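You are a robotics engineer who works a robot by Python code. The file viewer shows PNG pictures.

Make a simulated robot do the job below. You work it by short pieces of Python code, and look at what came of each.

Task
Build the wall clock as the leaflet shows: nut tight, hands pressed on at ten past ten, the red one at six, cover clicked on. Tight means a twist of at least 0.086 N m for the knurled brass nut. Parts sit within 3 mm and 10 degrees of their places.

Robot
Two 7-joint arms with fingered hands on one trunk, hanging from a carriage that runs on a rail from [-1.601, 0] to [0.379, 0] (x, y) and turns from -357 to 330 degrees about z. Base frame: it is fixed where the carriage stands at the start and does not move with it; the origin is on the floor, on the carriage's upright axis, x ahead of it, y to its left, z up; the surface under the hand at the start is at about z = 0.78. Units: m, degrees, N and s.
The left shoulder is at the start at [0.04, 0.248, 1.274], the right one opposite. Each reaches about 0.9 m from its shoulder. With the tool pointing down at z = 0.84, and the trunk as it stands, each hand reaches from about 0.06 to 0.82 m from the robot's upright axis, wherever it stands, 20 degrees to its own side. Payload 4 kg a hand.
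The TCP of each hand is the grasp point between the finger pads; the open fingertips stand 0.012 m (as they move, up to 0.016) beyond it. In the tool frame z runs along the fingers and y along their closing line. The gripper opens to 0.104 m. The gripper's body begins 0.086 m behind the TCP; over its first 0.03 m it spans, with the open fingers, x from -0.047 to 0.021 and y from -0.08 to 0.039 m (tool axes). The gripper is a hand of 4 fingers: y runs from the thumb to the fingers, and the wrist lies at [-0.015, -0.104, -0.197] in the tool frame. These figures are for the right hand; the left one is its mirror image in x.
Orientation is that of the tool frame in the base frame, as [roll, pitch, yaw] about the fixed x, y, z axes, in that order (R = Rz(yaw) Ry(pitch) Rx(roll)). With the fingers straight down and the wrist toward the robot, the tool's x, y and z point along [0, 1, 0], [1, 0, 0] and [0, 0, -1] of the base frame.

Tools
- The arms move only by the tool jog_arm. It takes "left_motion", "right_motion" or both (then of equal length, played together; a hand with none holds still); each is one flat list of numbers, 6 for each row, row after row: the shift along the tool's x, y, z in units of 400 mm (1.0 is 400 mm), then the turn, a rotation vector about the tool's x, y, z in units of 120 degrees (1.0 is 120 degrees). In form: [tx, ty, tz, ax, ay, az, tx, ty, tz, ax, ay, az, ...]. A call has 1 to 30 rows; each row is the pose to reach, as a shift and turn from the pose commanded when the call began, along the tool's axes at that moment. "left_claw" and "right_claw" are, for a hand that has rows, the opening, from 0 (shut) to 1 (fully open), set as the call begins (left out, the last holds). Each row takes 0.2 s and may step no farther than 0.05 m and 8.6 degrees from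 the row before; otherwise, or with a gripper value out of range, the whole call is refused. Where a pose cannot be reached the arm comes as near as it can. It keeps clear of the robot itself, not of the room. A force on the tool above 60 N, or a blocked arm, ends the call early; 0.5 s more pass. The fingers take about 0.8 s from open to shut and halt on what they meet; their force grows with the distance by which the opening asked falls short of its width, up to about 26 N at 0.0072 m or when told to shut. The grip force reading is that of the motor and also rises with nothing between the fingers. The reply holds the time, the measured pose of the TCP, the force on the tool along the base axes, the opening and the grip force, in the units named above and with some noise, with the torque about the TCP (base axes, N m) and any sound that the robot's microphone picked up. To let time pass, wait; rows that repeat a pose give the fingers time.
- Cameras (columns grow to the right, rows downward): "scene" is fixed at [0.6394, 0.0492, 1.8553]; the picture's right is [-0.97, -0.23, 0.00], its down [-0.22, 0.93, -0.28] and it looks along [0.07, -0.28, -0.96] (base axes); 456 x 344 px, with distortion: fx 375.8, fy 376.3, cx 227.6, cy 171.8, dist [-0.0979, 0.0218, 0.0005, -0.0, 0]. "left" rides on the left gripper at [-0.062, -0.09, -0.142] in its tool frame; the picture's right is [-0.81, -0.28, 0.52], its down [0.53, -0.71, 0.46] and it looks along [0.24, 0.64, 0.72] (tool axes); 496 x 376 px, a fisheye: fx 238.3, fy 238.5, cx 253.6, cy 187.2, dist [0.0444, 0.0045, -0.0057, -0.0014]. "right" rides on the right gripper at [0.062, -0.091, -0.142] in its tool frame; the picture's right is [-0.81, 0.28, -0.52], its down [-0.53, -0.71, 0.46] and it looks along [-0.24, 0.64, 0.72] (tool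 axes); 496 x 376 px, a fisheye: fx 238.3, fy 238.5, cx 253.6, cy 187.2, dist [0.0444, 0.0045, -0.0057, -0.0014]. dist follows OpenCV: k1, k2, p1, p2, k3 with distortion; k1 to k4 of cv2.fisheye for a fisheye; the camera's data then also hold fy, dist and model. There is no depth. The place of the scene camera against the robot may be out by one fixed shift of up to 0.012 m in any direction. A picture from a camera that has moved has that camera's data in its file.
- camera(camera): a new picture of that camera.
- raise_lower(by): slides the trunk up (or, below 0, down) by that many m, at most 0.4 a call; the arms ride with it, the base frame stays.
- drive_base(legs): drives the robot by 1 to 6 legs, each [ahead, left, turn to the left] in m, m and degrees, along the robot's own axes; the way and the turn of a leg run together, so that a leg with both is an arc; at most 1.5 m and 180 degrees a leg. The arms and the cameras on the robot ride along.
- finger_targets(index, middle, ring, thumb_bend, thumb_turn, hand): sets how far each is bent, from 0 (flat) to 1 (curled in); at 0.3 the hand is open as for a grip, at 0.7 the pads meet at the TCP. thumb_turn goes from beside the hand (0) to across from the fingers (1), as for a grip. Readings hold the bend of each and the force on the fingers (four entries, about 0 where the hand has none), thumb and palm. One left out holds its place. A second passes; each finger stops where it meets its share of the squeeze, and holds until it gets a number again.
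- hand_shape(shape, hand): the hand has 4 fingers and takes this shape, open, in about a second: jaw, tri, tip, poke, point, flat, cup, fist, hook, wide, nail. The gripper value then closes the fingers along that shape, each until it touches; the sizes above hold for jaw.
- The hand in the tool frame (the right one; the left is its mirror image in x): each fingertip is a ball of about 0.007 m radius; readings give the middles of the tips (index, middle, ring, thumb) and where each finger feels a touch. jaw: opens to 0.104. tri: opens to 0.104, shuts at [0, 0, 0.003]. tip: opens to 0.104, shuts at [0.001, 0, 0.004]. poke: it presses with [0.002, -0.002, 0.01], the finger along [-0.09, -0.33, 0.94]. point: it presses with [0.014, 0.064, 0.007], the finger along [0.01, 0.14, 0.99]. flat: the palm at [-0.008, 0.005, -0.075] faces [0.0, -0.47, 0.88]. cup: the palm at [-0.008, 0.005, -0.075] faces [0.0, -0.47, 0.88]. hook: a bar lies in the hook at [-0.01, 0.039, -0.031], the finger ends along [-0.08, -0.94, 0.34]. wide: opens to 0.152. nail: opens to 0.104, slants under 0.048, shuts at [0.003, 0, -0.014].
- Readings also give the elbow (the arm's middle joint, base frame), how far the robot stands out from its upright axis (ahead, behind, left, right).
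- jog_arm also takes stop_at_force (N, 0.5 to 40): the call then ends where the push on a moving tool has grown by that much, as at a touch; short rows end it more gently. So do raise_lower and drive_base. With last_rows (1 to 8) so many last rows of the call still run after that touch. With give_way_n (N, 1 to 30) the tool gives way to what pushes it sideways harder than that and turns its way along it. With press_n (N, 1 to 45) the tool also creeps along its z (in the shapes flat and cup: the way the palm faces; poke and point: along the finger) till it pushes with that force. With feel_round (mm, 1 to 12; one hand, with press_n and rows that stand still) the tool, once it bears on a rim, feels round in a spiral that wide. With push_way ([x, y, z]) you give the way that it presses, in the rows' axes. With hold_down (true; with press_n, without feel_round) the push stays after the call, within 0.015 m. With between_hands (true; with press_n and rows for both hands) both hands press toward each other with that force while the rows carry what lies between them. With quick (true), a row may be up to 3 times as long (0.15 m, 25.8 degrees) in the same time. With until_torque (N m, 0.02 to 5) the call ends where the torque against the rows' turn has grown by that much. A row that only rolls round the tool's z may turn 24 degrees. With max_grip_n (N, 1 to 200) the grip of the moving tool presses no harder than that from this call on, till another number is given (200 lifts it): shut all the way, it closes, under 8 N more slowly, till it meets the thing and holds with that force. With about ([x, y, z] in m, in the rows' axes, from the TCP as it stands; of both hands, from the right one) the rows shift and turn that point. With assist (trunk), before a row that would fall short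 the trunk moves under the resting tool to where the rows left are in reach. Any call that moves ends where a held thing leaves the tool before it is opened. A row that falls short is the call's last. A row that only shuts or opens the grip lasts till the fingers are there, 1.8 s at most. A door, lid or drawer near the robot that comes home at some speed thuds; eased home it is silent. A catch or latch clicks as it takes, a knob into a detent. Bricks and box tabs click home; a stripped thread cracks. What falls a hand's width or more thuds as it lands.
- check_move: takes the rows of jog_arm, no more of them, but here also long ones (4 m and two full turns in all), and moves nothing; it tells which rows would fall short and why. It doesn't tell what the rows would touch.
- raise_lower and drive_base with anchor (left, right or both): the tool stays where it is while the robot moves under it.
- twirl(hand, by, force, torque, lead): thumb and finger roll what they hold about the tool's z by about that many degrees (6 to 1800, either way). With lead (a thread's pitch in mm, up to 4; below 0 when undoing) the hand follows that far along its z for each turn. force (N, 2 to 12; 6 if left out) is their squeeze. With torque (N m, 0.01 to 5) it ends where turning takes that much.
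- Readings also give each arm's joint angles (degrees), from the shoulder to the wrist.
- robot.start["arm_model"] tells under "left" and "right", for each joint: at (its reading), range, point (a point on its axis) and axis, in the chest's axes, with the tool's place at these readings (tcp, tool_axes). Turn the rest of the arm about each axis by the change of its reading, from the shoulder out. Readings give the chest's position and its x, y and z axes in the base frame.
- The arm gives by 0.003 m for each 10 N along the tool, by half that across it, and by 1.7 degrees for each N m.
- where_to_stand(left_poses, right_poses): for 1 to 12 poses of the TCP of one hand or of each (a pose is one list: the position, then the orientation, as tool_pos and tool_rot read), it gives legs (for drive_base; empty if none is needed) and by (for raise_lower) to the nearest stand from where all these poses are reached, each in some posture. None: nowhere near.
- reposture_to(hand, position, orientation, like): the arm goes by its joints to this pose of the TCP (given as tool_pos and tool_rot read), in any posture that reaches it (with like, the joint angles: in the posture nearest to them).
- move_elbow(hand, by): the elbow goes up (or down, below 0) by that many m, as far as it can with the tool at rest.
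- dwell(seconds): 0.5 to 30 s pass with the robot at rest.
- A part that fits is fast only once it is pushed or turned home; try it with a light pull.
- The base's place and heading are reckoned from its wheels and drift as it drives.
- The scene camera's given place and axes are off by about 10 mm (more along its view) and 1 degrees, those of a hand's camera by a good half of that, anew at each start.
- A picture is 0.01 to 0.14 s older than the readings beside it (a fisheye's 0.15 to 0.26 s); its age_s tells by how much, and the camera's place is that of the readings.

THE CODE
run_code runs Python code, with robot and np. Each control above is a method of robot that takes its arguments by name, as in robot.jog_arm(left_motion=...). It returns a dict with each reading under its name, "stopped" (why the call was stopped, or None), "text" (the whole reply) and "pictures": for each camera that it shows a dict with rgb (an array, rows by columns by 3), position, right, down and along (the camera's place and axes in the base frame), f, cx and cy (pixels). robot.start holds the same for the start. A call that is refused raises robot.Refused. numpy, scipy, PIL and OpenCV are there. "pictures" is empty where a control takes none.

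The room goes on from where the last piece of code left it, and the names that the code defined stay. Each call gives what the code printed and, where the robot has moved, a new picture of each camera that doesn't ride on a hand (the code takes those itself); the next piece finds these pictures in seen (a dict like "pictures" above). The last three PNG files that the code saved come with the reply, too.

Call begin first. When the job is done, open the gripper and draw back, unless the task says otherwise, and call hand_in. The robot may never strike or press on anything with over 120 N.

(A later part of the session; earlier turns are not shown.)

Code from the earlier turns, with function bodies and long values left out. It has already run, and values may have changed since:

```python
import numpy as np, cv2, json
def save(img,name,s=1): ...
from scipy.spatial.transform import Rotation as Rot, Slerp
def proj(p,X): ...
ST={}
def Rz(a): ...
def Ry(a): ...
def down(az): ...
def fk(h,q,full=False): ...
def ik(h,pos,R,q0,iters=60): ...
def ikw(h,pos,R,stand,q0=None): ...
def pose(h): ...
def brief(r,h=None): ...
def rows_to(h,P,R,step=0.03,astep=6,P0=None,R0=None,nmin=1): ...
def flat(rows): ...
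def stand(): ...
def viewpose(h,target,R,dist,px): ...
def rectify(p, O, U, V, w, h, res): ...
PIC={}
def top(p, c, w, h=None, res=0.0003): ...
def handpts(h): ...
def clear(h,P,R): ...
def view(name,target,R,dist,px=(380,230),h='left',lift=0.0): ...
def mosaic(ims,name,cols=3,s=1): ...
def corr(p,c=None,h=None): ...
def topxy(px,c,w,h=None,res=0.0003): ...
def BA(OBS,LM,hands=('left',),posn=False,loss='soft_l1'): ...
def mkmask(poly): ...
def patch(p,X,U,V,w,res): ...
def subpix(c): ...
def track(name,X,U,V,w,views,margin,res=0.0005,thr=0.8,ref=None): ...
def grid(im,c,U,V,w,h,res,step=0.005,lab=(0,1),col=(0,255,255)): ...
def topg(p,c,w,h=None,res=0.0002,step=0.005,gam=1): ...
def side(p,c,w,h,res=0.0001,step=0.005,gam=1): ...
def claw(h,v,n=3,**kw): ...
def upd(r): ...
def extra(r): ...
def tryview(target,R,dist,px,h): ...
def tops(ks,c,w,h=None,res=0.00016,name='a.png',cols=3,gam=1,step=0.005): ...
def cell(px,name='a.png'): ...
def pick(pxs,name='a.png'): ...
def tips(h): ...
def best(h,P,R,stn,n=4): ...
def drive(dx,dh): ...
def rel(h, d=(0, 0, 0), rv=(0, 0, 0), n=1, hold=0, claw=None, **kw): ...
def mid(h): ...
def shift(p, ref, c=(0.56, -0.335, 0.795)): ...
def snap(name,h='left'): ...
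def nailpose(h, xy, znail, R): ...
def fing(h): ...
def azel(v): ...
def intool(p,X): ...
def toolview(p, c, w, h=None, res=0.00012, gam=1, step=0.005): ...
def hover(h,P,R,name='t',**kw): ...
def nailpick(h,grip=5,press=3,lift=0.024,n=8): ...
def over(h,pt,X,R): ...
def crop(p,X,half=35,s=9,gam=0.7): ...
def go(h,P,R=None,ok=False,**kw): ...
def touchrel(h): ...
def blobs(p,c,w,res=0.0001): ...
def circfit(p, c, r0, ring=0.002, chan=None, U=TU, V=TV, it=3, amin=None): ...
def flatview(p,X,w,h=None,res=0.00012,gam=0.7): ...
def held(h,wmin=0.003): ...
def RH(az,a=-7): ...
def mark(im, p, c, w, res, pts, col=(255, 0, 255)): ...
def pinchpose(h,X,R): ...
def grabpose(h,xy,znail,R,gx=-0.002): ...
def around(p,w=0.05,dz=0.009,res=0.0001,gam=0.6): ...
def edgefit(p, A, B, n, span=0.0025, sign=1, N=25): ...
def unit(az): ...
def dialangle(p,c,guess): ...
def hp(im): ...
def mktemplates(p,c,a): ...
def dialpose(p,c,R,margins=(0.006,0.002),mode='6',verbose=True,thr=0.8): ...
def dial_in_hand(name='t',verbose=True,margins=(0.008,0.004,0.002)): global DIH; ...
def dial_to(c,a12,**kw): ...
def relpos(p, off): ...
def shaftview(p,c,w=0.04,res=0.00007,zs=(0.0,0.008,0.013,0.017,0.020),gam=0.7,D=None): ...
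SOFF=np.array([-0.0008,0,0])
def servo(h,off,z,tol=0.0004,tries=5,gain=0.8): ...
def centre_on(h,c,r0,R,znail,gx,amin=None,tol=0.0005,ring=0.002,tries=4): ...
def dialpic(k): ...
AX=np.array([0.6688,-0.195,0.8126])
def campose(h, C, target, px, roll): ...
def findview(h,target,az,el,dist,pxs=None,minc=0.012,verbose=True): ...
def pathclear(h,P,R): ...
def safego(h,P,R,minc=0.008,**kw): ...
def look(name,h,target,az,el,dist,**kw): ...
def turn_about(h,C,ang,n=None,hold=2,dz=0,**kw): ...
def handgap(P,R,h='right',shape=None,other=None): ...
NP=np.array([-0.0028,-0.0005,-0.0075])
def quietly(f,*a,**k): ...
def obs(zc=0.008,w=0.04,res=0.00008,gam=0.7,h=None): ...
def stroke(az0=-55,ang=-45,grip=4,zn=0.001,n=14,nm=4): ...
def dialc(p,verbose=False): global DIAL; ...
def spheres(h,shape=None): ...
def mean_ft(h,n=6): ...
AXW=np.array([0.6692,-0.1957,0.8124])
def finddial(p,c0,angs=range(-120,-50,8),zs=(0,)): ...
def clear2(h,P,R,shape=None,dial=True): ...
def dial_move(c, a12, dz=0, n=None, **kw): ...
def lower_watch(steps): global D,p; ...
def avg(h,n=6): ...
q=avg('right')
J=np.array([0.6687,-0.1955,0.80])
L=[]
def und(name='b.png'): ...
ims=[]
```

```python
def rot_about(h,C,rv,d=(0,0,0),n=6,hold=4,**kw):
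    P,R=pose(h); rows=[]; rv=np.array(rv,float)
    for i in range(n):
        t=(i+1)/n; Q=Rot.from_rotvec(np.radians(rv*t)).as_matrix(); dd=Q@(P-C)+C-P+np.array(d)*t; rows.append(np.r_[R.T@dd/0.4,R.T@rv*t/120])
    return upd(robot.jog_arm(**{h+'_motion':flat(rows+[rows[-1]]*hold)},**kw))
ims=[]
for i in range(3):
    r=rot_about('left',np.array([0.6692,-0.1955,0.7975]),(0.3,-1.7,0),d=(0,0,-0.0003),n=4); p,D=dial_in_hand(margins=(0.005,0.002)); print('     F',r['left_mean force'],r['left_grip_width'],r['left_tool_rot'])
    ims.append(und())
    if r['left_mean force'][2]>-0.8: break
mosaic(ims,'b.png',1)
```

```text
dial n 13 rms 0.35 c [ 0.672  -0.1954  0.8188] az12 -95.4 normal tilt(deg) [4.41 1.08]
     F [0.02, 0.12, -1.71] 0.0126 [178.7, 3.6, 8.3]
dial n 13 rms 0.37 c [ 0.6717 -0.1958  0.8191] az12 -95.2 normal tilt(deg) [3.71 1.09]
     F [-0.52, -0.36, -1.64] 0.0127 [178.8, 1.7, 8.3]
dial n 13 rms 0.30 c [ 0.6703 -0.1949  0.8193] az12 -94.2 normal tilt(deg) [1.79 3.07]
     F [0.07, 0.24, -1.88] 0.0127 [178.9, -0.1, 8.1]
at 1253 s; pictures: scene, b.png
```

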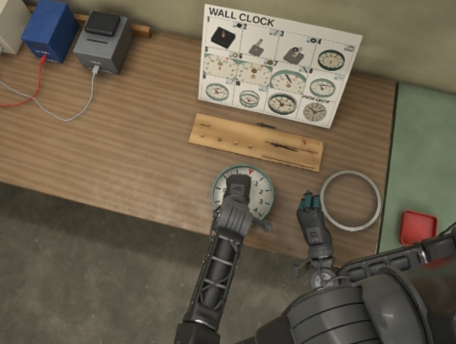

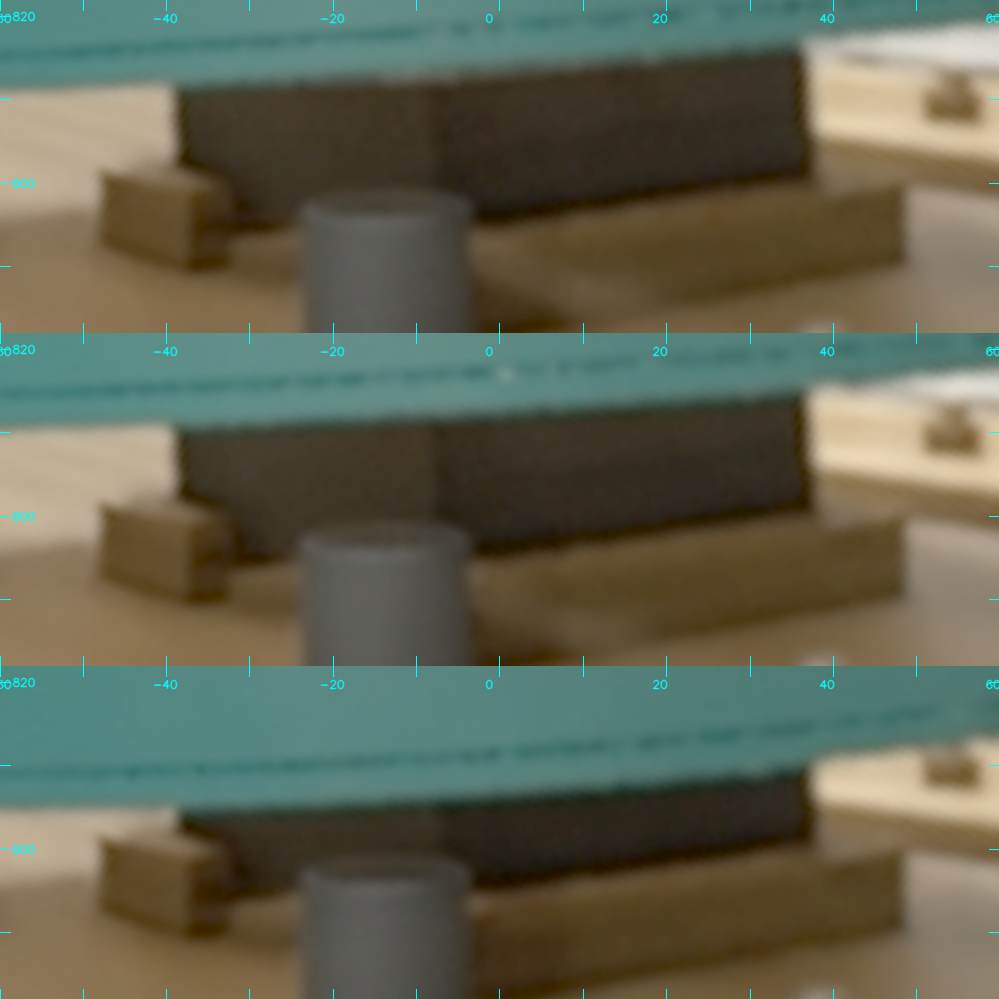

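```python
for i in range(6):
    r=rel('left',(-0.0002,0,-0.0014),(0.5,-0.2,0),n=4,hold=4); p,D=dial_in_hand(margins=(0.005,0.002)); print('     F',r['left_mean force'],r['left_grip_width'],r['left_tool_rot'])
    if r['left_mean force'][2]>0.0 or np.hypot(*r['left_mean force'][:2])>2: break
save(und(),'b.png')
```

```text
dial n 13 rms 0.13 c [ 0.6687 -0.1955  0.8183] az12 -94.1 normal tilt(deg) [0.39 2.85]
     F [-0.41, -0.25, -1.36] 0.0127 [179.3, -0.1, 8.1]
dial n 13 rms 0.30 c [ 0.6687 -0.1958  0.8158] az12 -94.0 normal tilt(deg) [ 0.57 -0.01]
     F [0.13, -0.75, -1.39] 0.0131 [179.6, -0.6, 8.2]
dial n 15 rms 0.48 c [ 0.6685 -0.1968  0.8153] az12 -93.6 normal tilt(deg) [ 0.16 -0.56]
     F [-0.19, -0.61, -1.48] 0.0131 [-180.0, -1.0, 8.2]
dial n 13 rms 0.17 c [ 0.6688 -0.1958  0.8133] az12 -94.5 normal tilt(deg) [-0.1  -1.23]
     F [0.27, -0.09, -1.53] 0.0131 [-179.4, -1.0, 8.2]
dial n 13 rms 0.14 c [ 0.6688 -0.1955  0.8115] az12 -94.7 normal tilt(deg) [-0.36 -0.01]
     F [-0.1, -0.39, -1.07] 0.0132 [-178.9, -1.4, 8.2]
dial n 13 rms 0.14 c [ 0.6684 -0.1954  0.8115] az12 -94.4 normal tilt(deg) [-0.27  0.07]
     F [1.8, 1.28, 2.14] 0.0134 [-178.4, -1.3, 8.3]
at 1263 s; pictures: scene, b.png
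```

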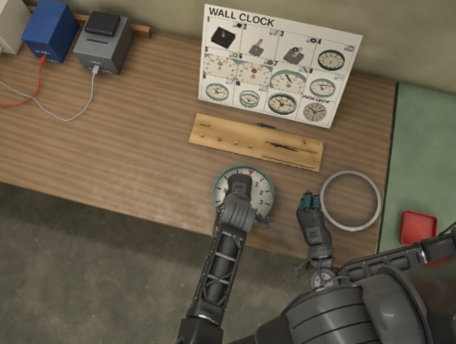

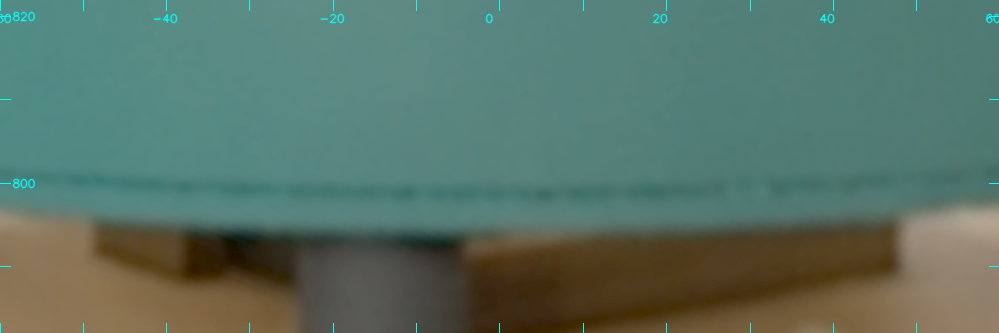

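```python
r=rel('left',(0.0003,0.0003,0.0005),n=2,hold=3); print(r['left_mean force'])
r=claw('left',0.27,5); fing('left')
r=rel('left',(0,0,0.012),n=4,hold=2)
p=snap('t'); D=dialpose(p,np.array([0.6687,-0.1955,0.812]),Rz(-94.4),margins=(0.005,0.002))
DIAL=(np.array([0.6690,-0.1956,0.812]),Rz(-94.4)); DCEN=np.array([0.6688,-0.1955,0.8124])
save(p['rgb'],'a.png',2)
print(AXW,AX,NP,SOFF)
```

```text
[0.43, 0.07, 0.34]
   left w 0.029 gf 0.1 ff [0.0, 0.0, 0.0, 0.1, 0.0, 0.1] tips [[-0.0023, 0.0226, -0.0138], [-0.001, -0.0218, -0.0152]] touch None F [0.21, 0.13, 0.05] pos [0.6708, -0.1949, 0.8102]
dial n 14 rms 0.09 c [ 0.669  -0.1966  0.8123] az12 -94.5 normal tilt(deg) [-0.39  0.21]
[ 0.6692 -0.1957  0.8124] [ 0.6688 -0.195   0.8126] [-0.0028 -0.0005 -0.0075] [-0.0008  0.      0.    ]
at 1267 s; pictures: scene, a.png
```

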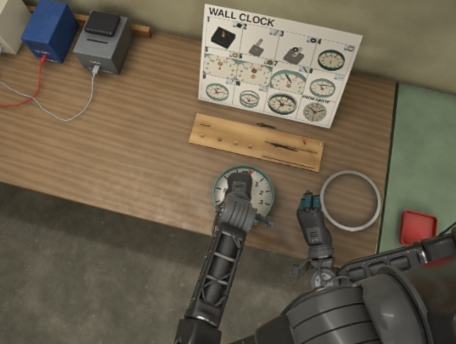

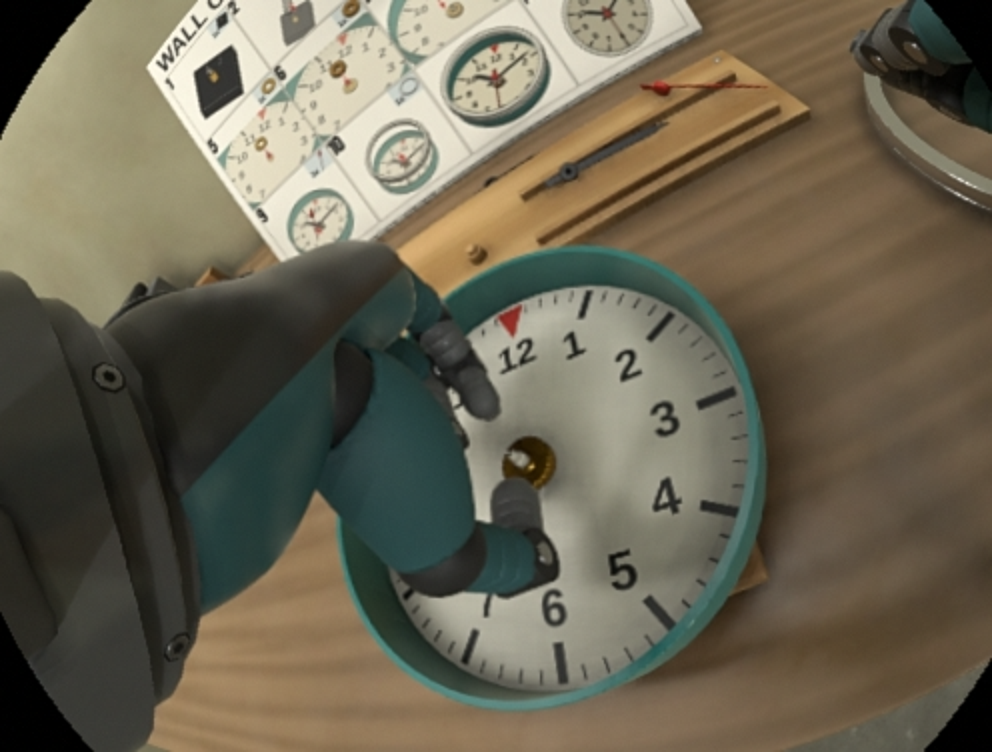

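```python
P,R=pose('right'); go('right',P+[0,0,0.07],R,quiet=True)
go('right',(0.43,-0.28,0.97),down(0),quiet=True); print(ST['right_joint angles'])
go('left',(0.655,-0.17,0.90),down(-80),quiet=True)
upd(robot.hand_shape(shape='poke',hand='left')); upd(robot.dwell(seconds=0.5)); print(ST['left_fingertips'],ST['left_bend'])
p=snap('t'); save(p['rgb'],'a.png',2)
```

```text
[32.7, 37.9, -73.4, 126.1, 31.0, -61.2, 17.9]
[[-0.0012, 0.0017, 0.0029], [0.0086, -0.0041, -0.047], [0.0246, -0.0076, -0.0544], [-0.006, -0.0026, -0.041]] [0.7, 0.93, 0.95, 1.0, 1.0]
at 1275 s; pictures: scene, a.png
```

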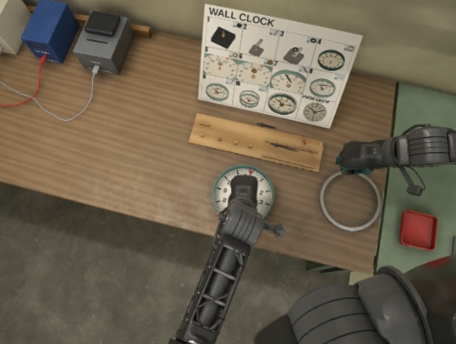

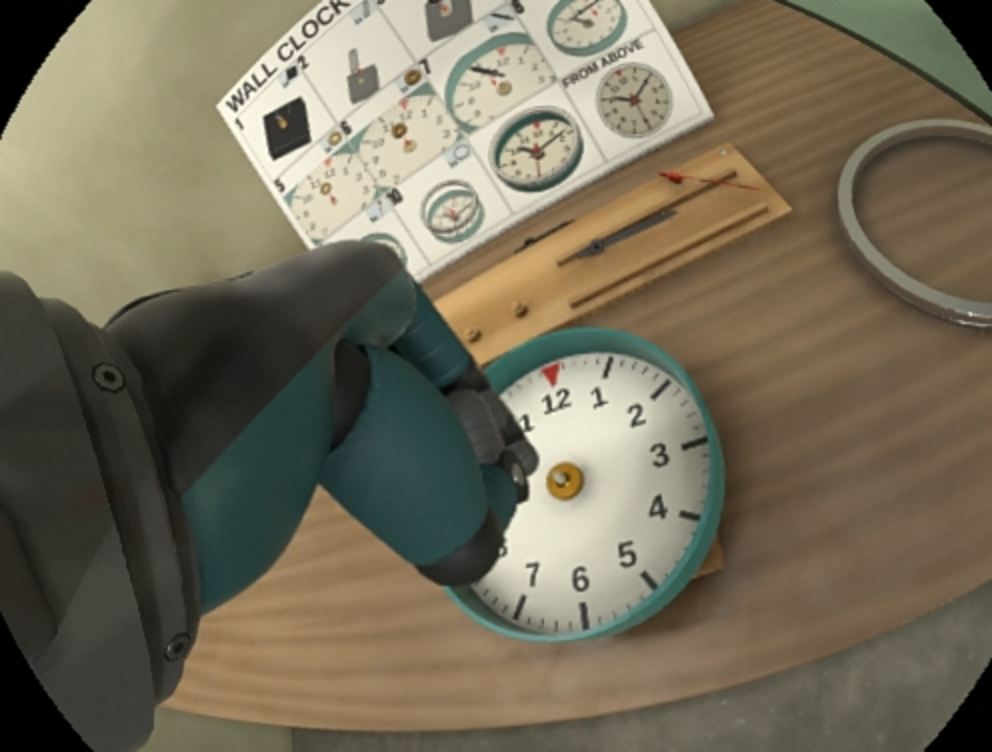

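```python
D=dialc(p,True)
C0=np.array([0.6692,-0.1957,0.8124])
R=down(-65); tipo=np.array(ST['left_fingertips'][0])
def rimpt(a,z): return C0*[1,1,0]+0.0835*unit(a)+[0,0,z]
go('left',rimpt(125,0.8375+0.016)-R@tipo,R,quiet=True,fix=1); upd(robot.dwell(seconds=0.5))
p=snap('t'); D=dialc(p,True); tp=p['tool'][0]+p['tool'][1]@np.array(ST['left_fingertips'][0]); print('tip r',np.hypot(*(tp-D[0]+SOFF)[:2]),'z',tp[2]-D[0][2])
save(p['rgb'],'a.png',2)
```

```text
dial n 16 rms 0.10 c [ 0.6686 -0.1956  0.8123] az12 -94.6 normal tilt(deg) [0. 0.]
dial n 10 rms 0.11 c [ 0.6698 -0.1956  0.8132] az12 -94.6 normal tilt(deg) [0. 0.]
tip r 0.08452995523879303 z 0.04179153229605925
at 1277 s; pictures: scene, a.png
```

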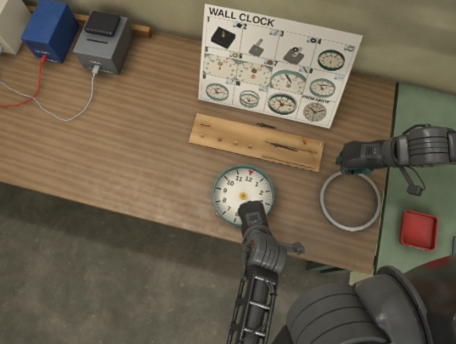

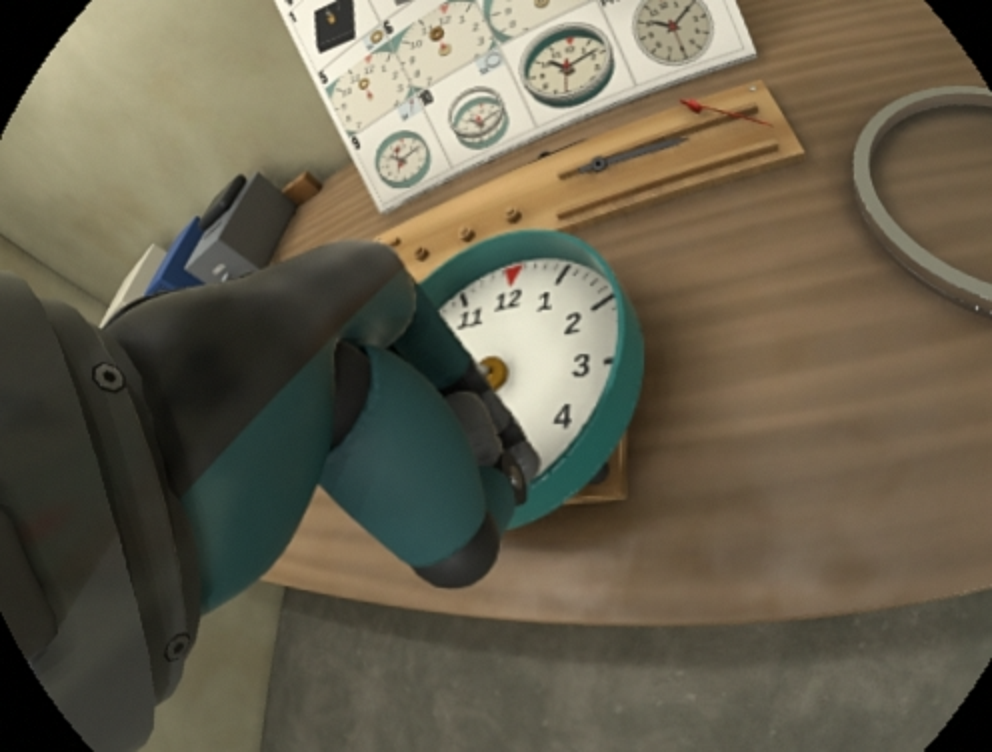

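```python
def rimstate():
    global p,D
    p=snap('t'); D=dialc(p); tp=p['tool'][0]+p['tool'][1]@np.array(ST['left_fingertips'][0])
    print('tip r %.4f az %.1f z %.4f'%(np.hypot(*(tp-D[0]+SOFF)[:2]),azel(tp-D[0])[0],tp[2]-D[0][2]),'az12 %.1f'%azel(D[1][:,0])[0],'c',D[0],'F',ST['left_mean force'],'ff',ST['left_finger forces'][0],'touch',touchrel('left'))
rel('left',-0.001*unit(125)+[0,0,-0.005],n=3,hold=3); rimstate()
for i in range(7):
    r=rel('left',(0,0,-0.0015),n=2,hold=4); rimstate()
    if r['left_mean force'][2]>1.2: break
```

```text
tip r 0.0834 az 125.3 z 0.0375 az12 -94.4 c [ 0.6678 -0.1957  0.8122] F [0.15, -0.06, -0.12] ff 0.1 touch [None, None]
tip r 0.0830 az 124.6 z 0.0355 az12 -94.5 c [ 0.6685 -0.1961  0.8125] F [-0.05, 0.35, -0.14] ff 0.0 touch [None, None]
tip r 0.0827 az 124.7 z 0.0344 az12 -94.4 c [ 0.6674 -0.196   0.8123] F [-0.12, 0.09, 0.16] ff 0.0 touch [None, None]
tip r 0.0827 az 124.7 z 0.0332 az12 -94.5 c [ 0.6689 -0.1954  0.8129] F [-0.34, 0.21, -0.07] ff 0.0 touch [None, None]
tip r 0.0833 az 124.4 z 0.0317 az12 -94.4 c [ 0.6683 -0.196   0.8124] F [0.1, 0.17, 0.62] ff 0.1 touch [None, None]
tip r 0.0830 az 124.8 z 0.0308 az12 -93.4 c [ 0.6689 -0.1964  0.8118] F [0.79, -0.18, 3.98] ff 0.0 touch [None, None]
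at 1285 s; pictures: scene
```

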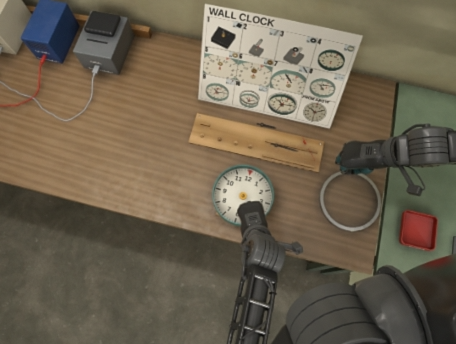

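```python
r=upd(robot.dwell(seconds=1.0)); print('\n'.join(l for l in r['text'].split('\n') if l.startswith('left')))
m=mean_ft('left',4); print(m)
p=snap('t'); save(p['rgb'],'a.png',2); D=dialpose(p,DIAL[0],DIAL[1],margins=(0.004,0.002))
```

```text
left_tool_pos: [0.6229, -0.1271, 0.8447]
left_tool_rot: [-179.9, -0.4, 25.1]
left_contact_force: [1.2, -0.8, 6.0]
left_mean force: [1.32, -0.28, 4.53]
left_ft_torque: [-0.02, -0.03, 0.0]
left_grip_width: 0.0
left_finger_force: 0.1
left_shape: poke
left_bend: [0.71, 0.93, 0.95, 1.0, 1.0]
left_finger forces: [0.0, 0.0, 0.1, 0.0, 0.1, 0.0]
left_fingertips: [[-0.002, 0.0005, 0.0025], [0.0086, -0.0041, -0.047], [0.0246, -0.0076, -0.0544], [-0.006, -0.0026, -0.041]]
left_joint angles: [-43.5, 32.4, -10.1, 126.4, -5.5, -44.0, 35.0]
left_elbow: [0.5798, 0.3046, 1.1573]
[ 1.5    -0.1725  4.8975 -0.04   -0.035  -0.0025]
dial: only 0
at 1292 s; pictures: scene, a.png
```

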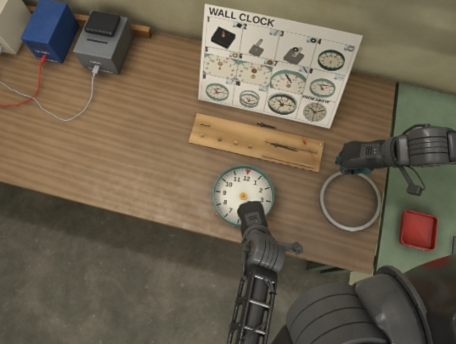

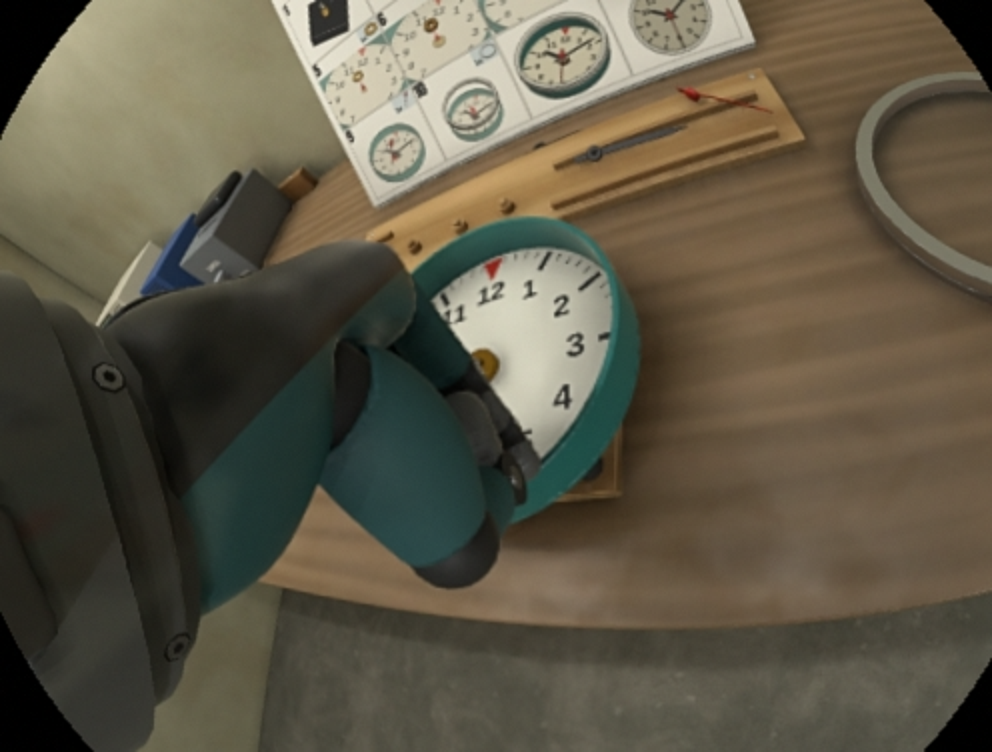

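```python
r=rel('left',(0,0,0.012),n=2,hold=3); print(r['left_mean force'])
go('left',(0.655,-0.17,0.875),down(-75),quiet=True); upd(robot.dwell(seconds=0.5))
p=snap('t'); D=dialc(p,True); D=dialpose(p,D[0],D[1],margins=(0.004,0.002))
upd(robot.dwell(seconds=3)); p=snap('t'); D=dialpose(p,D[0],D[1],margins=(0.004,0.002))
save(p['rgb'],'a.png',2)
```

```text
[-0.42, 0.05, 0.25]
dial n 16 rms 0.13 c [ 0.6687 -0.1955  0.8116] az12 -85.0 normal tilt(deg) [0. 0.]
dial n 16 rms 0.16 c [ 0.6688 -0.1955  0.8117] az12 -85.0 normal tilt(deg) [-0.42  0.06]
dial n 16 rms 0.16 c [ 0.669  -0.1957  0.8118] az12 -85.0 normal tilt(deg) [-0.41  0.12]
at 1301 s; pictures: scene, a.png
```

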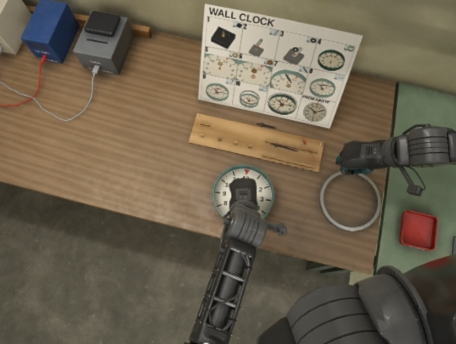

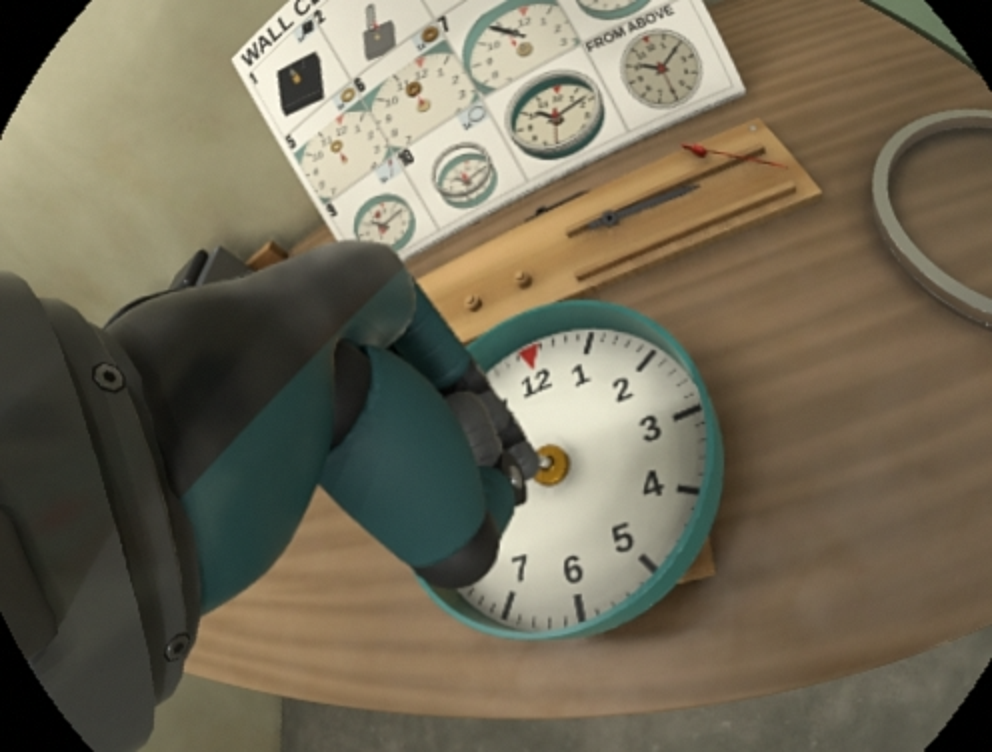

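```python
go('left',(0.668,-0.195,0.885),down(-60),quiet=True)
upd(robot.hand_shape(shape='nail',hand='left')); claw('left',0.27,6)
go('left',AXW+[0,0,0.03]-down(-55)@NP,down(-55),quiet=True)
m0=mean_ft('left',8); print('zero',m0)
tz=stroke(az0=-55,ang=-40,grip=7,nm=6,zn=0.003)
rel('left',(0,0,0.004),n=2,hold=2)
```

```text
zero [-0.05   -0.0513 -0.0537  0.     -0.0013  0.005 ]
e [ 0.2 -0.4  3.3] -> [-0.2  0.7  4.3] w 0.0151 0.0151 F [0.  3.3 3.9] Tz 0.055 ff 6.9 10.6 az12 -91.7 
     touch [[2.0, -4.7, 4.2], [1.1, 6.1, 5.6]] [[3.4, -4.9, 5.2], [3.1, 6.2, 7.3]] tips [[-2.9, 14.2, -14.0], [-2.9, -17.0, -15.6]]
at 1326 s; pictures: scene
```

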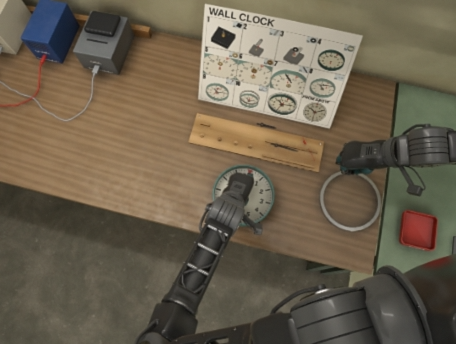

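```python
def nutgrip(az0=-60,grip=12,zn=0.003):
    R=down(az0); no=R@NP
    go('left',AXW+[0,0,zn+0.002]-no,R,quiet=True,astep=5,claw=0.27)
    for i in range(5):
        p=snap('t'); e,D=quietly(relpos,p,no)
        if np.hypot(*e[:2])<0.0006 and abs(e[2]-zn)<0.0007: break
        if i<4: rel('left',(-0.55*e[0],-0.55*e[1],0.7*(zn-e[2])),n=2,hold=2)
    r=claw('left',0.0,6,max_grip_n=grip); print('e',(e*1000).round(1))
    return nutstate(3)
def nutstate(nm=4):
    global p,D,NC,MF
    m=mean_ft('left',nm); p=snap('t'); e,D=relpos(p,p['tool'][1]@NP); NC=D[0].copy(); r=NC-p['tool'][0]; MF=m
    ta=m[5]-(r[0]*m[1]-r[1]*m[0]); ft=np.array(ST['left_fingertips'])[[0,3]]*1000
    print('az %.1f'%azel(p['tool'][1][:,1])[0],'e',(e*1000).round(1),'w',ST['left_grip_width'],'F',m[:3].round(1),'Tz %.3f Tax %.3f'%(m[5],ta),'ff',ST['left_finger forces'][0],ST['left_finger forces'][4],'az12 %.1f'%azel(D[1][:,0])[0],'touch',touchrel('left'),'tips',ft.round(1).tolist())
    return ta
def nutturn(ang,nm=4,k=0.00018):
    d=np.clip(MF[:3]*k*[1,1,0.8],-0.0007,0.0007)
    r=rot_about('left',NC,(0,0,ang),d=d,n=max(2,int(abs(ang)/2.5)),hold=2)
    if r['stopped']: print(r['stopped'])
    return nutstate(nm)
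nutgrip(-60,12)
for i in range(4):
    t=nutturn(-5,6)
    if t>0.11 or azel(D[1][:,0])[0]<-97: break
```

```text
e [0.5 0.  3.6]
az -60.3 e [0.3 0.2 4.3] w 0.014 F [-0.2  0.6  2. ] Tz -0.027 Tax -0.025 ff 12.5 13.9 az12 -91.0 touch [[4.1, -4.9, 4.4], [2.5, 6.0, 9.0]] tips [[-3.9, 14.2, -13.0], [-3.1, -17.0, -15.3]]
az -64.8 e [0.4 0.3 4.4] w 0.0133 F [1.5 0.4 0.4] Tz 0.030 Tax 0.030 ff 11.9 11.7 az12 -93.7 touch [[3.5, -5.1, 5.6], [2.7, 5.8, 5.1]] tips [[-3.9, 14.2, -13.0], [-3.6, -16.7, -13.6]]
az -69.8 e [0.1 0.2 4.5] w 0.0132 F [-0.8  2.2  0.7] Tz 0.047 Tax 0.053 ff 12.1 14.6 az12 -97.9 touch [[3.5, -5.6, 5.2], [1.6, 6.5, 5.7]] tips [[-3.9, 14.2, -13.0], [-2.1, -17.4, -14.0]]
at 1340 s; pictures: scene
```

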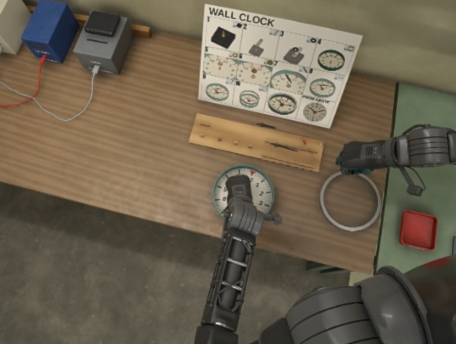

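```python
nutstate(6)
for i in range(4):
    t=nutturn(4,6)
```

```text
az -69.8 e [-0.1  0.1  4.6] w 0.0132 F [-1.4  1.7  0.7] Tz 0.032 Tax 0.037 ff 12.4 15.1 az12 -99.1 touch [[3.7, -5.5, 5.3], [2.0, 7.0, 5.1]] tips [[-3.9, 14.2, -13.0], [-2.1, -17.4, -14.0]]
az -66.2 e [-0.2 -0.2  4.5] w 0.0131 F [-2.  -0.8  0.5] Tz -0.007 Tax -0.008 ff 12.7 12.9 az12 -98.4 touch [[3.0, -5.4, 4.7], [0.4, 5.5, 4.6]] tips [[-3.9, 14.2, -13.0], [-0.6, -16.6, -14.0]]
az -62.1 e [-0.1 -0.   4.7] w 0.0131 F [-0.1 -0.3 -0. ] Tz -0.043 Tax -0.044 ff 12.3 12.3 az12 -94.7 touch [[4.2, -5.2, 5.7], [1.7, 6.1, 5.8]] tips [[-3.9, 14.2, -13.0], [-2.0, -17.5, -14.1]]
az -58.2 e [0.3 0.1 4.8] w 0.013 F [0.8 0.7 0.2] Tz -0.058 Tax -0.057 ff 10.9 11.5 az12 -90.7 touch [[3.4, -4.6, 4.9], [1.1, 6.5, 6.7]] tips [[-3.9, 14.2, -13.0], [-2.0, -17.5, -14.1]]
az -54.2 e [0.4 0.2 4.7] w 0.013 F [-0.4  0.9  2.4] Tz -0.048 Tax -0.045 ff 11.2 13.0 az12 -87.2 touch [[2.5, -5.0, 4.7], [0.8, 6.6, 5.9]] tips [[-3.9, 14.2, -13.0], [-2.0, -17.5, -14.1]]
at 1359 s; pictures: scene
```

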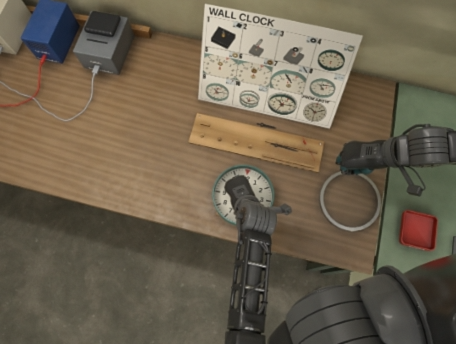

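```python
def quickstate(tag=''):
    global p,D
    p=snap('t'); e,D=relpos(p,p['tool'][1]@NP); F=np.array(ST['left_contact_force']); 
    print(tag,'t',ST['t'],'az %.1f'%azel(p['tool'][1][:,1])[0],'e',(e*1000).round(1),'F',F,'Tz',ST['left_ft_torque'][2],'az12 %.1f'%azel(D[1][:,0])[0],'w',ST['left_grip_width'],'tipx',[round(ST['left_fingertips'][i][0]*1000,1) for i in (0,3)])
r=rot_about('left',NC,(0,0,-20),n=5,hold=0,until_torque=0.17); print(r['stopped']); quickstate()
for i in range(4):
    upd(robot.dwell(seconds=0.5)); quickstate()
```

```text
None
 t 1360.5 az -74.0 e [1.5 0.8 5.1] F [1.8 1.6 2.2] Tz 0.09 az12 -90.6 w 0.0131 tipx [-3.9, -5.4]
 t 1361.0 az -73.9 e [1.6 0.7 5. ] F [2.2 1.  2.4] Tz 0.07 az12 -90.3 w 0.0131 tipx [-3.9, -5.4]
 t 1361.5 az -73.9 e [1.4 0.9 5.1] F [1.7 0.4 1.6] Tz 0.09 az12 -90.8 w 0.0132 tipx [-3.9, -5.4]
 t 1362.0 az -73.9 e [1.4 0.7 4.9] F [2.5 0.6 2.6] Tz 0.08 az12 -91.5 w 0.0132 tipx [-3.9, -5.4]
 t 1362.5 az -73.9 e [1.2 0.7 4.9] F [ 1.5 -0.6  2.7] Tz 0.08 az12 -92.1 w 0.0132 tipx [-3.9, -3.7]
at 1363 s; pictures: scene
```

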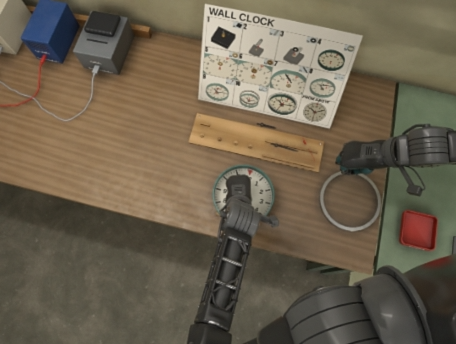

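```python
for i in range(3):
    upd(robot.dwell(seconds=0.5)); quickstate()
claw('left',0.27,3); quickstate('open')
upd(robot.dwell(seconds=2)); quickstate('open')
rel('left',(0,0,0.012),n=2,hold=2); q=avg('left',6); PIC['nut1']=q
save(crop(q,AXW+[0,0,0.005],half=25,s=16),'a.png')
```

```text
t 1363.1 az -73.9 e [1.  0.6 4.8] F [1.6 0.  2.2] Tz 0.1 az12 -92.8 w 0.0132 tipx [-3.9, -3.7]
 t 1363.6 az -73.9 e [0.9 0.6 5. ] F [0.6 0.9 0.3] Tz 0.04 az12 -93.3 w 0.0132 tipx [-3.9, -3.7]
 t 1364.1 az -73.9 e [0.8 0.6 4.9] F [0.2 0.5 1.1] Tz 0.03 az12 -93.8 w 0.0132 tipx [-3.9, -3.7]
open t 1365.5 az -74.0 e [0.7 0.4 4.9] F [-0.3 -1.  -0.3] Tz 0.0 az12 -94.5 w 0.0286 tipx [-1.3, -2.5]
open t 1367.5 az -74.0 e [0.6 0.3 4.9] F [-0.3  0.3 -0.7] Tz -0.03 az12 -94.5 w 0.0286 tipx [-1.3, -2.5]
at 1368 s; pictures: scene, a.png
```

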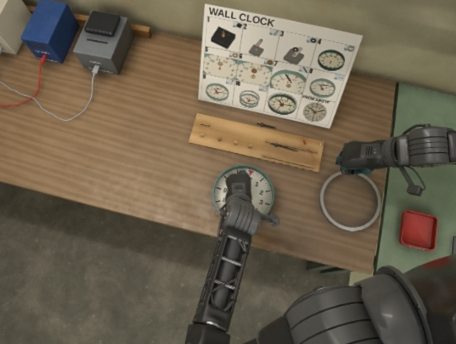

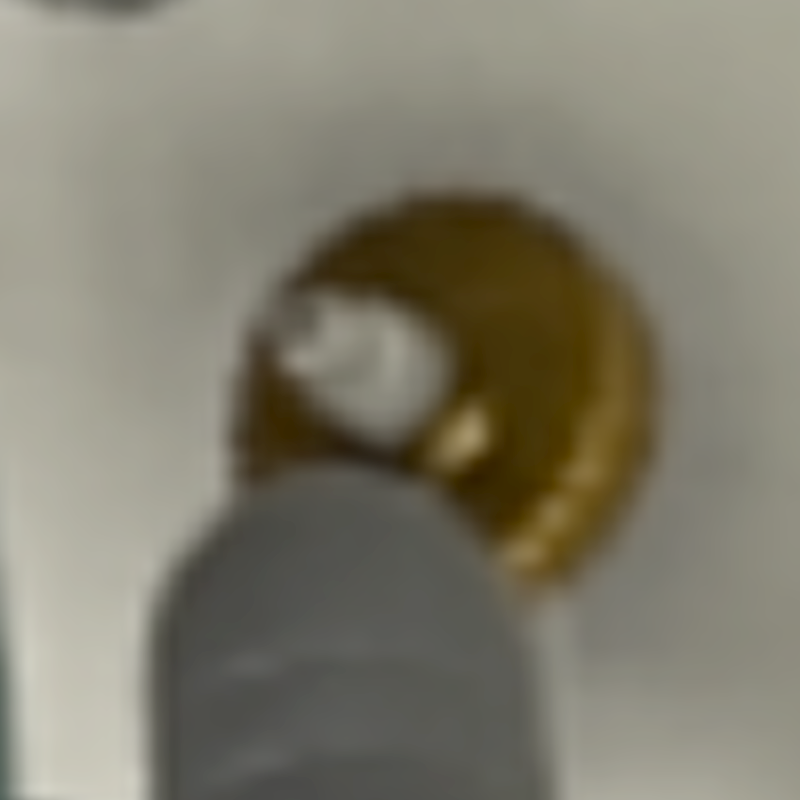

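```python
def nutgrip(az0=-60,grip=12,zn=0.003,nm=1):
    R=down(az0); no=R@NP
    go('left',AXW+[0,0,zn+0.002]-no,R,quiet=True,astep=5,claw=0.27)
    for i in range(6):
        p=snap('t'); e,D=quietly(relpos,p,no)
        if np.hypot(*e[:2])<0.0006 and abs(e[2]-zn)<0.0005: break
        if i<5: rel('left',(-0.55*e[0],-0.55*e[1],0.7*(zn-e[2])),n=2,hold=2)
    r=claw('left',0.0,6,max_grip_n=grip); print('e',(e*1000).round(1))
    return nutstate(nm)
nutgrip(-58,20,0.0024)
for i in range(5):
    r=rot_about('left',NC,(0,0,-6),n=1,hold=0); quickstate(str(ST['left_finger forces'][0]))
    if ST['left_ft_torque'][2]>0.16 or r['stopped'] or ST['left_grip_width']<0.009: break
upd(robot.dwell(seconds=0.5)); quickstate(); print(touchrel('left'))
claw('left',0.27,3); quickstate('open')
```

```text
e [-0.1  0.3  2.1]
az -58.1 e [0.1 0.3 3.3] w 0.0138 F [-0.4  0.8  3. ] Tz -0.020 Tax -0.017 ff 17.5 18.7 az12 -92.9 touch [[2.1, -5.7, 5.4], [-0.4, 5.6, 5.9]] tips [[-3.1, 14.5, -13.6], [-2.6, -17.6, -15.0]]
17.0 t 1375.5 az -63.9 e [1.  0.5 3.2] F [2.8 0.6 0.7] Tz 0.04 az12 -93.6 w 0.0132 tipx [-3.1, -4.7]
15.6 t 1376.2 az -70.2 e [0.8 0.6 3.3] F [2.3 0.5 3.5] Tz 0.12 az12 -95.6 w 0.0134 tipx [-3.1, -4.8]
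18.3 t 1376.8 az -75.8 e [1.  0.8 3.7] F [2.3 2.  4.9] Tz 0.12 az12 -97.3 w 0.0129 tipx [-10.1, -3.1]
18.8 t 1377.4 az -82.2 e [1.3 0.9 3.7] F [2.3 3.6 6.1] Tz 0.04 az12 -98.6 w 0.0128 tipx [-10.1, -3.2]
22.5 t 1378.1 az -88.2 e [-0.9  0.7  3.6] F [-1.7  0.3  5.7] Tz -0.07 az12 -96.4 w 0.0129 tipx [-3.4, -3.2]
 t 1378.6 az -88.2 e [-1.2  0.7  3.6] F [-0.1  0.6  5.4] Tz -0.06 az12 -94.9 w 0.0132 tipx [-3.4, -3.7]
[[1.7, -4.6, 4.7], [2.2, 4.9, 8.9]]
open t 1380.3 az -88.1 e [-0.6  0.5  3.3] F [-0.3  0.   0.4] Tz 0.0 az12 -94.0 w 0.0293 tipx [-1.9, -2.2]
at 1380 s; pictures: scene
```

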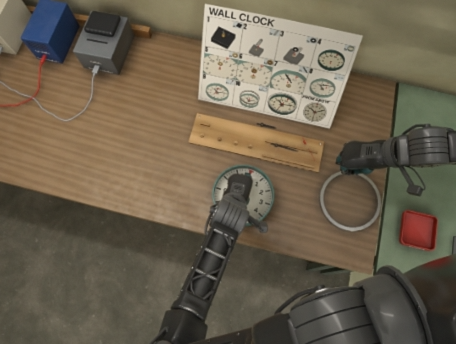

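```python
rel('left',(0,0,0.02),n=2,hold=1)
go('left',(0.668,-0.195,0.90),down(-65),quiet=True)
upd(robot.hand_shape(shape='tri',hand='left'))
for v in (0.4,0.3,0.22,0.16):
    claw('left',v,5); print(v,ST['left_grip_width'],(np.array(ST['left_fingertips'])*1000).round(1).tolist(),ST['left_bend'])
p=snap('t'); save(p['rgb'],'a.png',2); D=dialc(p,True)
```

```text
0.4 0.0399 [[-9.2, 28.5, 3.9], [8.6, 27.6, 2.9], [25.4, -6.9, -55.6], [0.0, -29.2, 3.2]] [0.54, 0.54, 0.95, 0.55, 1.0]
0.3 0.0293 [[-9.2, 23.2, 3.8], [9.0, 23.1, 3.8], [25.4, -6.9, -55.6], [0.5, -22.9, 2.6]] [0.58, 0.58, 0.95, 0.6, 1.0]
0.22 0.021 [[-7.8, 17.7, 3.7], [8.9, 18.3, 3.6], [25.4, -6.9, -55.6], [0.2, -19.0, 2.8]] [0.61, 0.61, 0.95, 0.62, 1.0]
0.16 0.0148 [[-8.2, 14.5, 5.5], [8.7, 16.1, 3.7], [25.4, -6.9, -55.6], [0.1, -16.4, 3.5]] [0.63, 0.63, 0.95, 0.64, 1.0]
dial n 21 rms 0.13 c [ 0.6696 -0.1965  0.8126] az12 -94.0 normal tilt(deg) [0. 0.]
at 1390 s; pictures: scene, a.png
```

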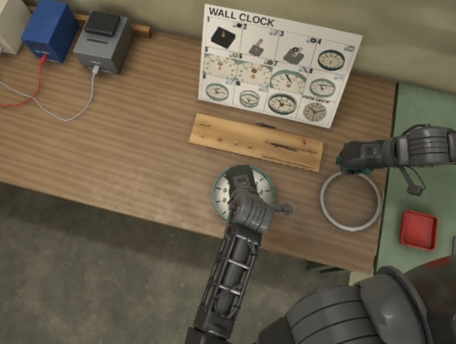

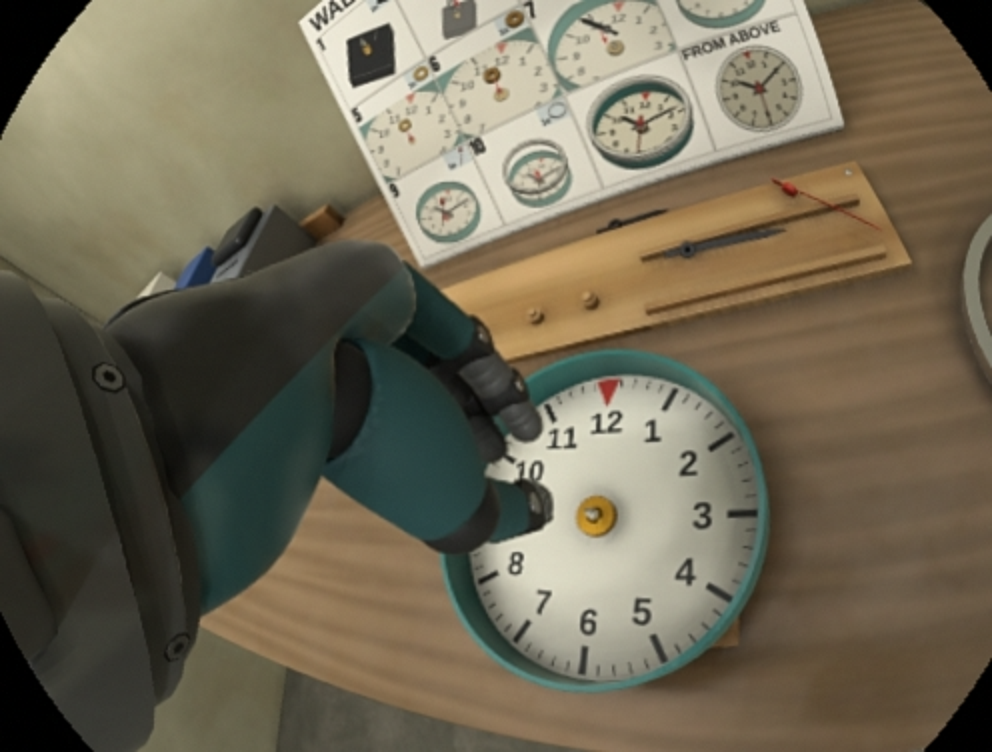

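```python
NP0=NP.copy()
claw('left',0.28,4)
NT=np.array([0.0002,0.0011,0.011])   # nut centre and the pads' underside in the tool frame
def trigrip(az0=-60,grip=10,zn=0.0008):
    R=down(az0); no=R@NT
    go('left',AXW+[0,0,0.012]-no,R,quiet=True,astep=5,claw=0.28)
    for zz in (0.006,zn+0.0015):
        p=snap('t'); e,D=quietly(relpos,p,no); rel('left',(-0.7*e[0],-0.7*e[1],zz-e[2]),n=3,hold=2)
    for i in range(6):
        upd(robot.dwell(seconds=0.5)); p=snap('t'); e,D=quietly(relpos,p,no); print((e*1000).round(1),ST['left_mean force'])
        if np.hypot(*e[:2])<0.0007 and abs(e[2]-zn)<0.0005: break
        if i<5: rel('left',(-0.55*e[0],-0.55*e[1],0.7*(zn-e[2])),n=2,hold=2)
    r=claw('left',0.0,6,max_grip_n=grip)
NP=NT
trigrip(); nutstate(2); print(ST['left_finger forces'],ST['left_fingertips'],ST['left_touch'])
save(p['rgb'],'a.png',2)
```

```text
[0.2 0.7 2.4] [0.16, 0.17, -0.11]
[-0.7  0.3  1.5] [0.01, 0.41, 0.51]
[ 0.3 -1.2  1.3] [0.04, -0.46, 1.86]
[-0.6 -1.4  1.3] [0.04, -0.41, 2.75]
[ 0.3 -0.6  1.2] [0.43, -0.06, 2.65]
az -60.1 e [ 2.6 -1.6  2.9] w 0.0 F [ 2.1 -1.1  6.7] Tz 0.010 Tax 0.009 ff 8.8 9.9 az12 -96.2 touch [[0.6, 2.8, 6.0], [0.0, -0.2, 7.0]] tips [[-8.8, 3.0, 4.0], [0.1, -9.4, 3.3]]
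[8.8, 12.0, 0.0, 0.0, 9.9, 0.0] [[-0.0088, 0.003, 0.004], [0.0074, 0.0074, 0.0033], [0.0245, -0.005, -0.0652], [0.0001, -0.0094, 0.0033]] [[-0.0082, 0.0058, 0.01], [0.0071, 0.0061, 0.0098], None, [0.0001, -0.0096, 0.0103]]
at 1405 s; pictures: scene, a.png
```

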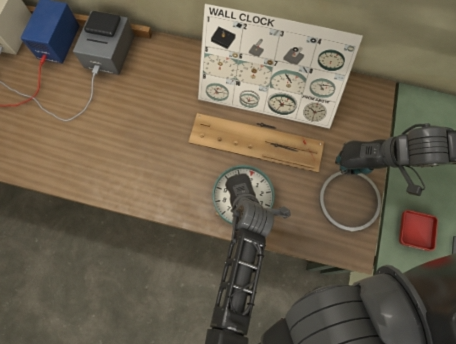

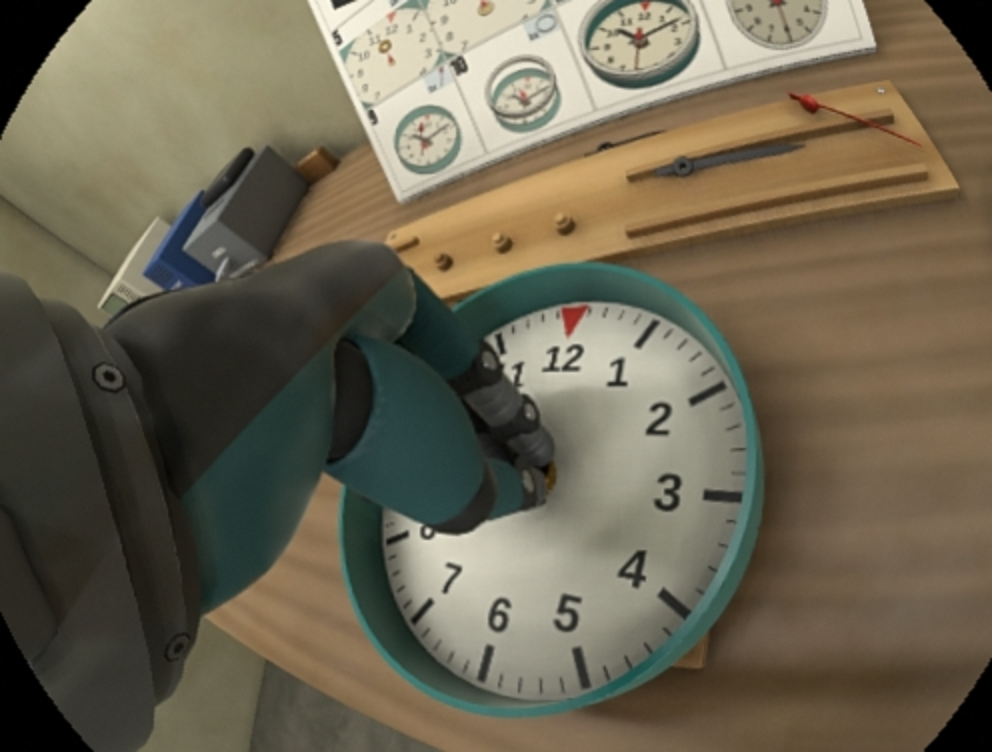

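```python
r=rel('left',(0,0,0.003),n=3,hold=2,claw=0.3); fing('left')
r=rel('left',(0,0,0.03),n=3,hold=2)
NP=NP0.copy()
p=avg('left',4); D=dialpose(p,*dialc(p),margins=(0.004,0.002))
mosaic([cv2.resize(p['rgb'],None,fx=2,fy=2),],'a.png',1); save(crop(p,AXW+[0,0,0.005],half=25,s=16),'b.png')
```

```text
left w 0.0316 gf 0.0 ff [0.0, 0.0, 0.0, 0.1, 0.0, 0.0] tips [[-0.0085, 0.0227, 0.0035], [0.0001, -0.0235, 0.0026]] touch None F [0.15, -0.02, -0.03] pos [0.6673, -0.1934, 0.8236]
dial n 15 rms 0.08 c [ 0.6698 -0.1965  0.8128] az12 -96.3 normal tilt(deg) [-0.38  0.12]
at 1409 s; pictures: scene, a.png, b.png
```

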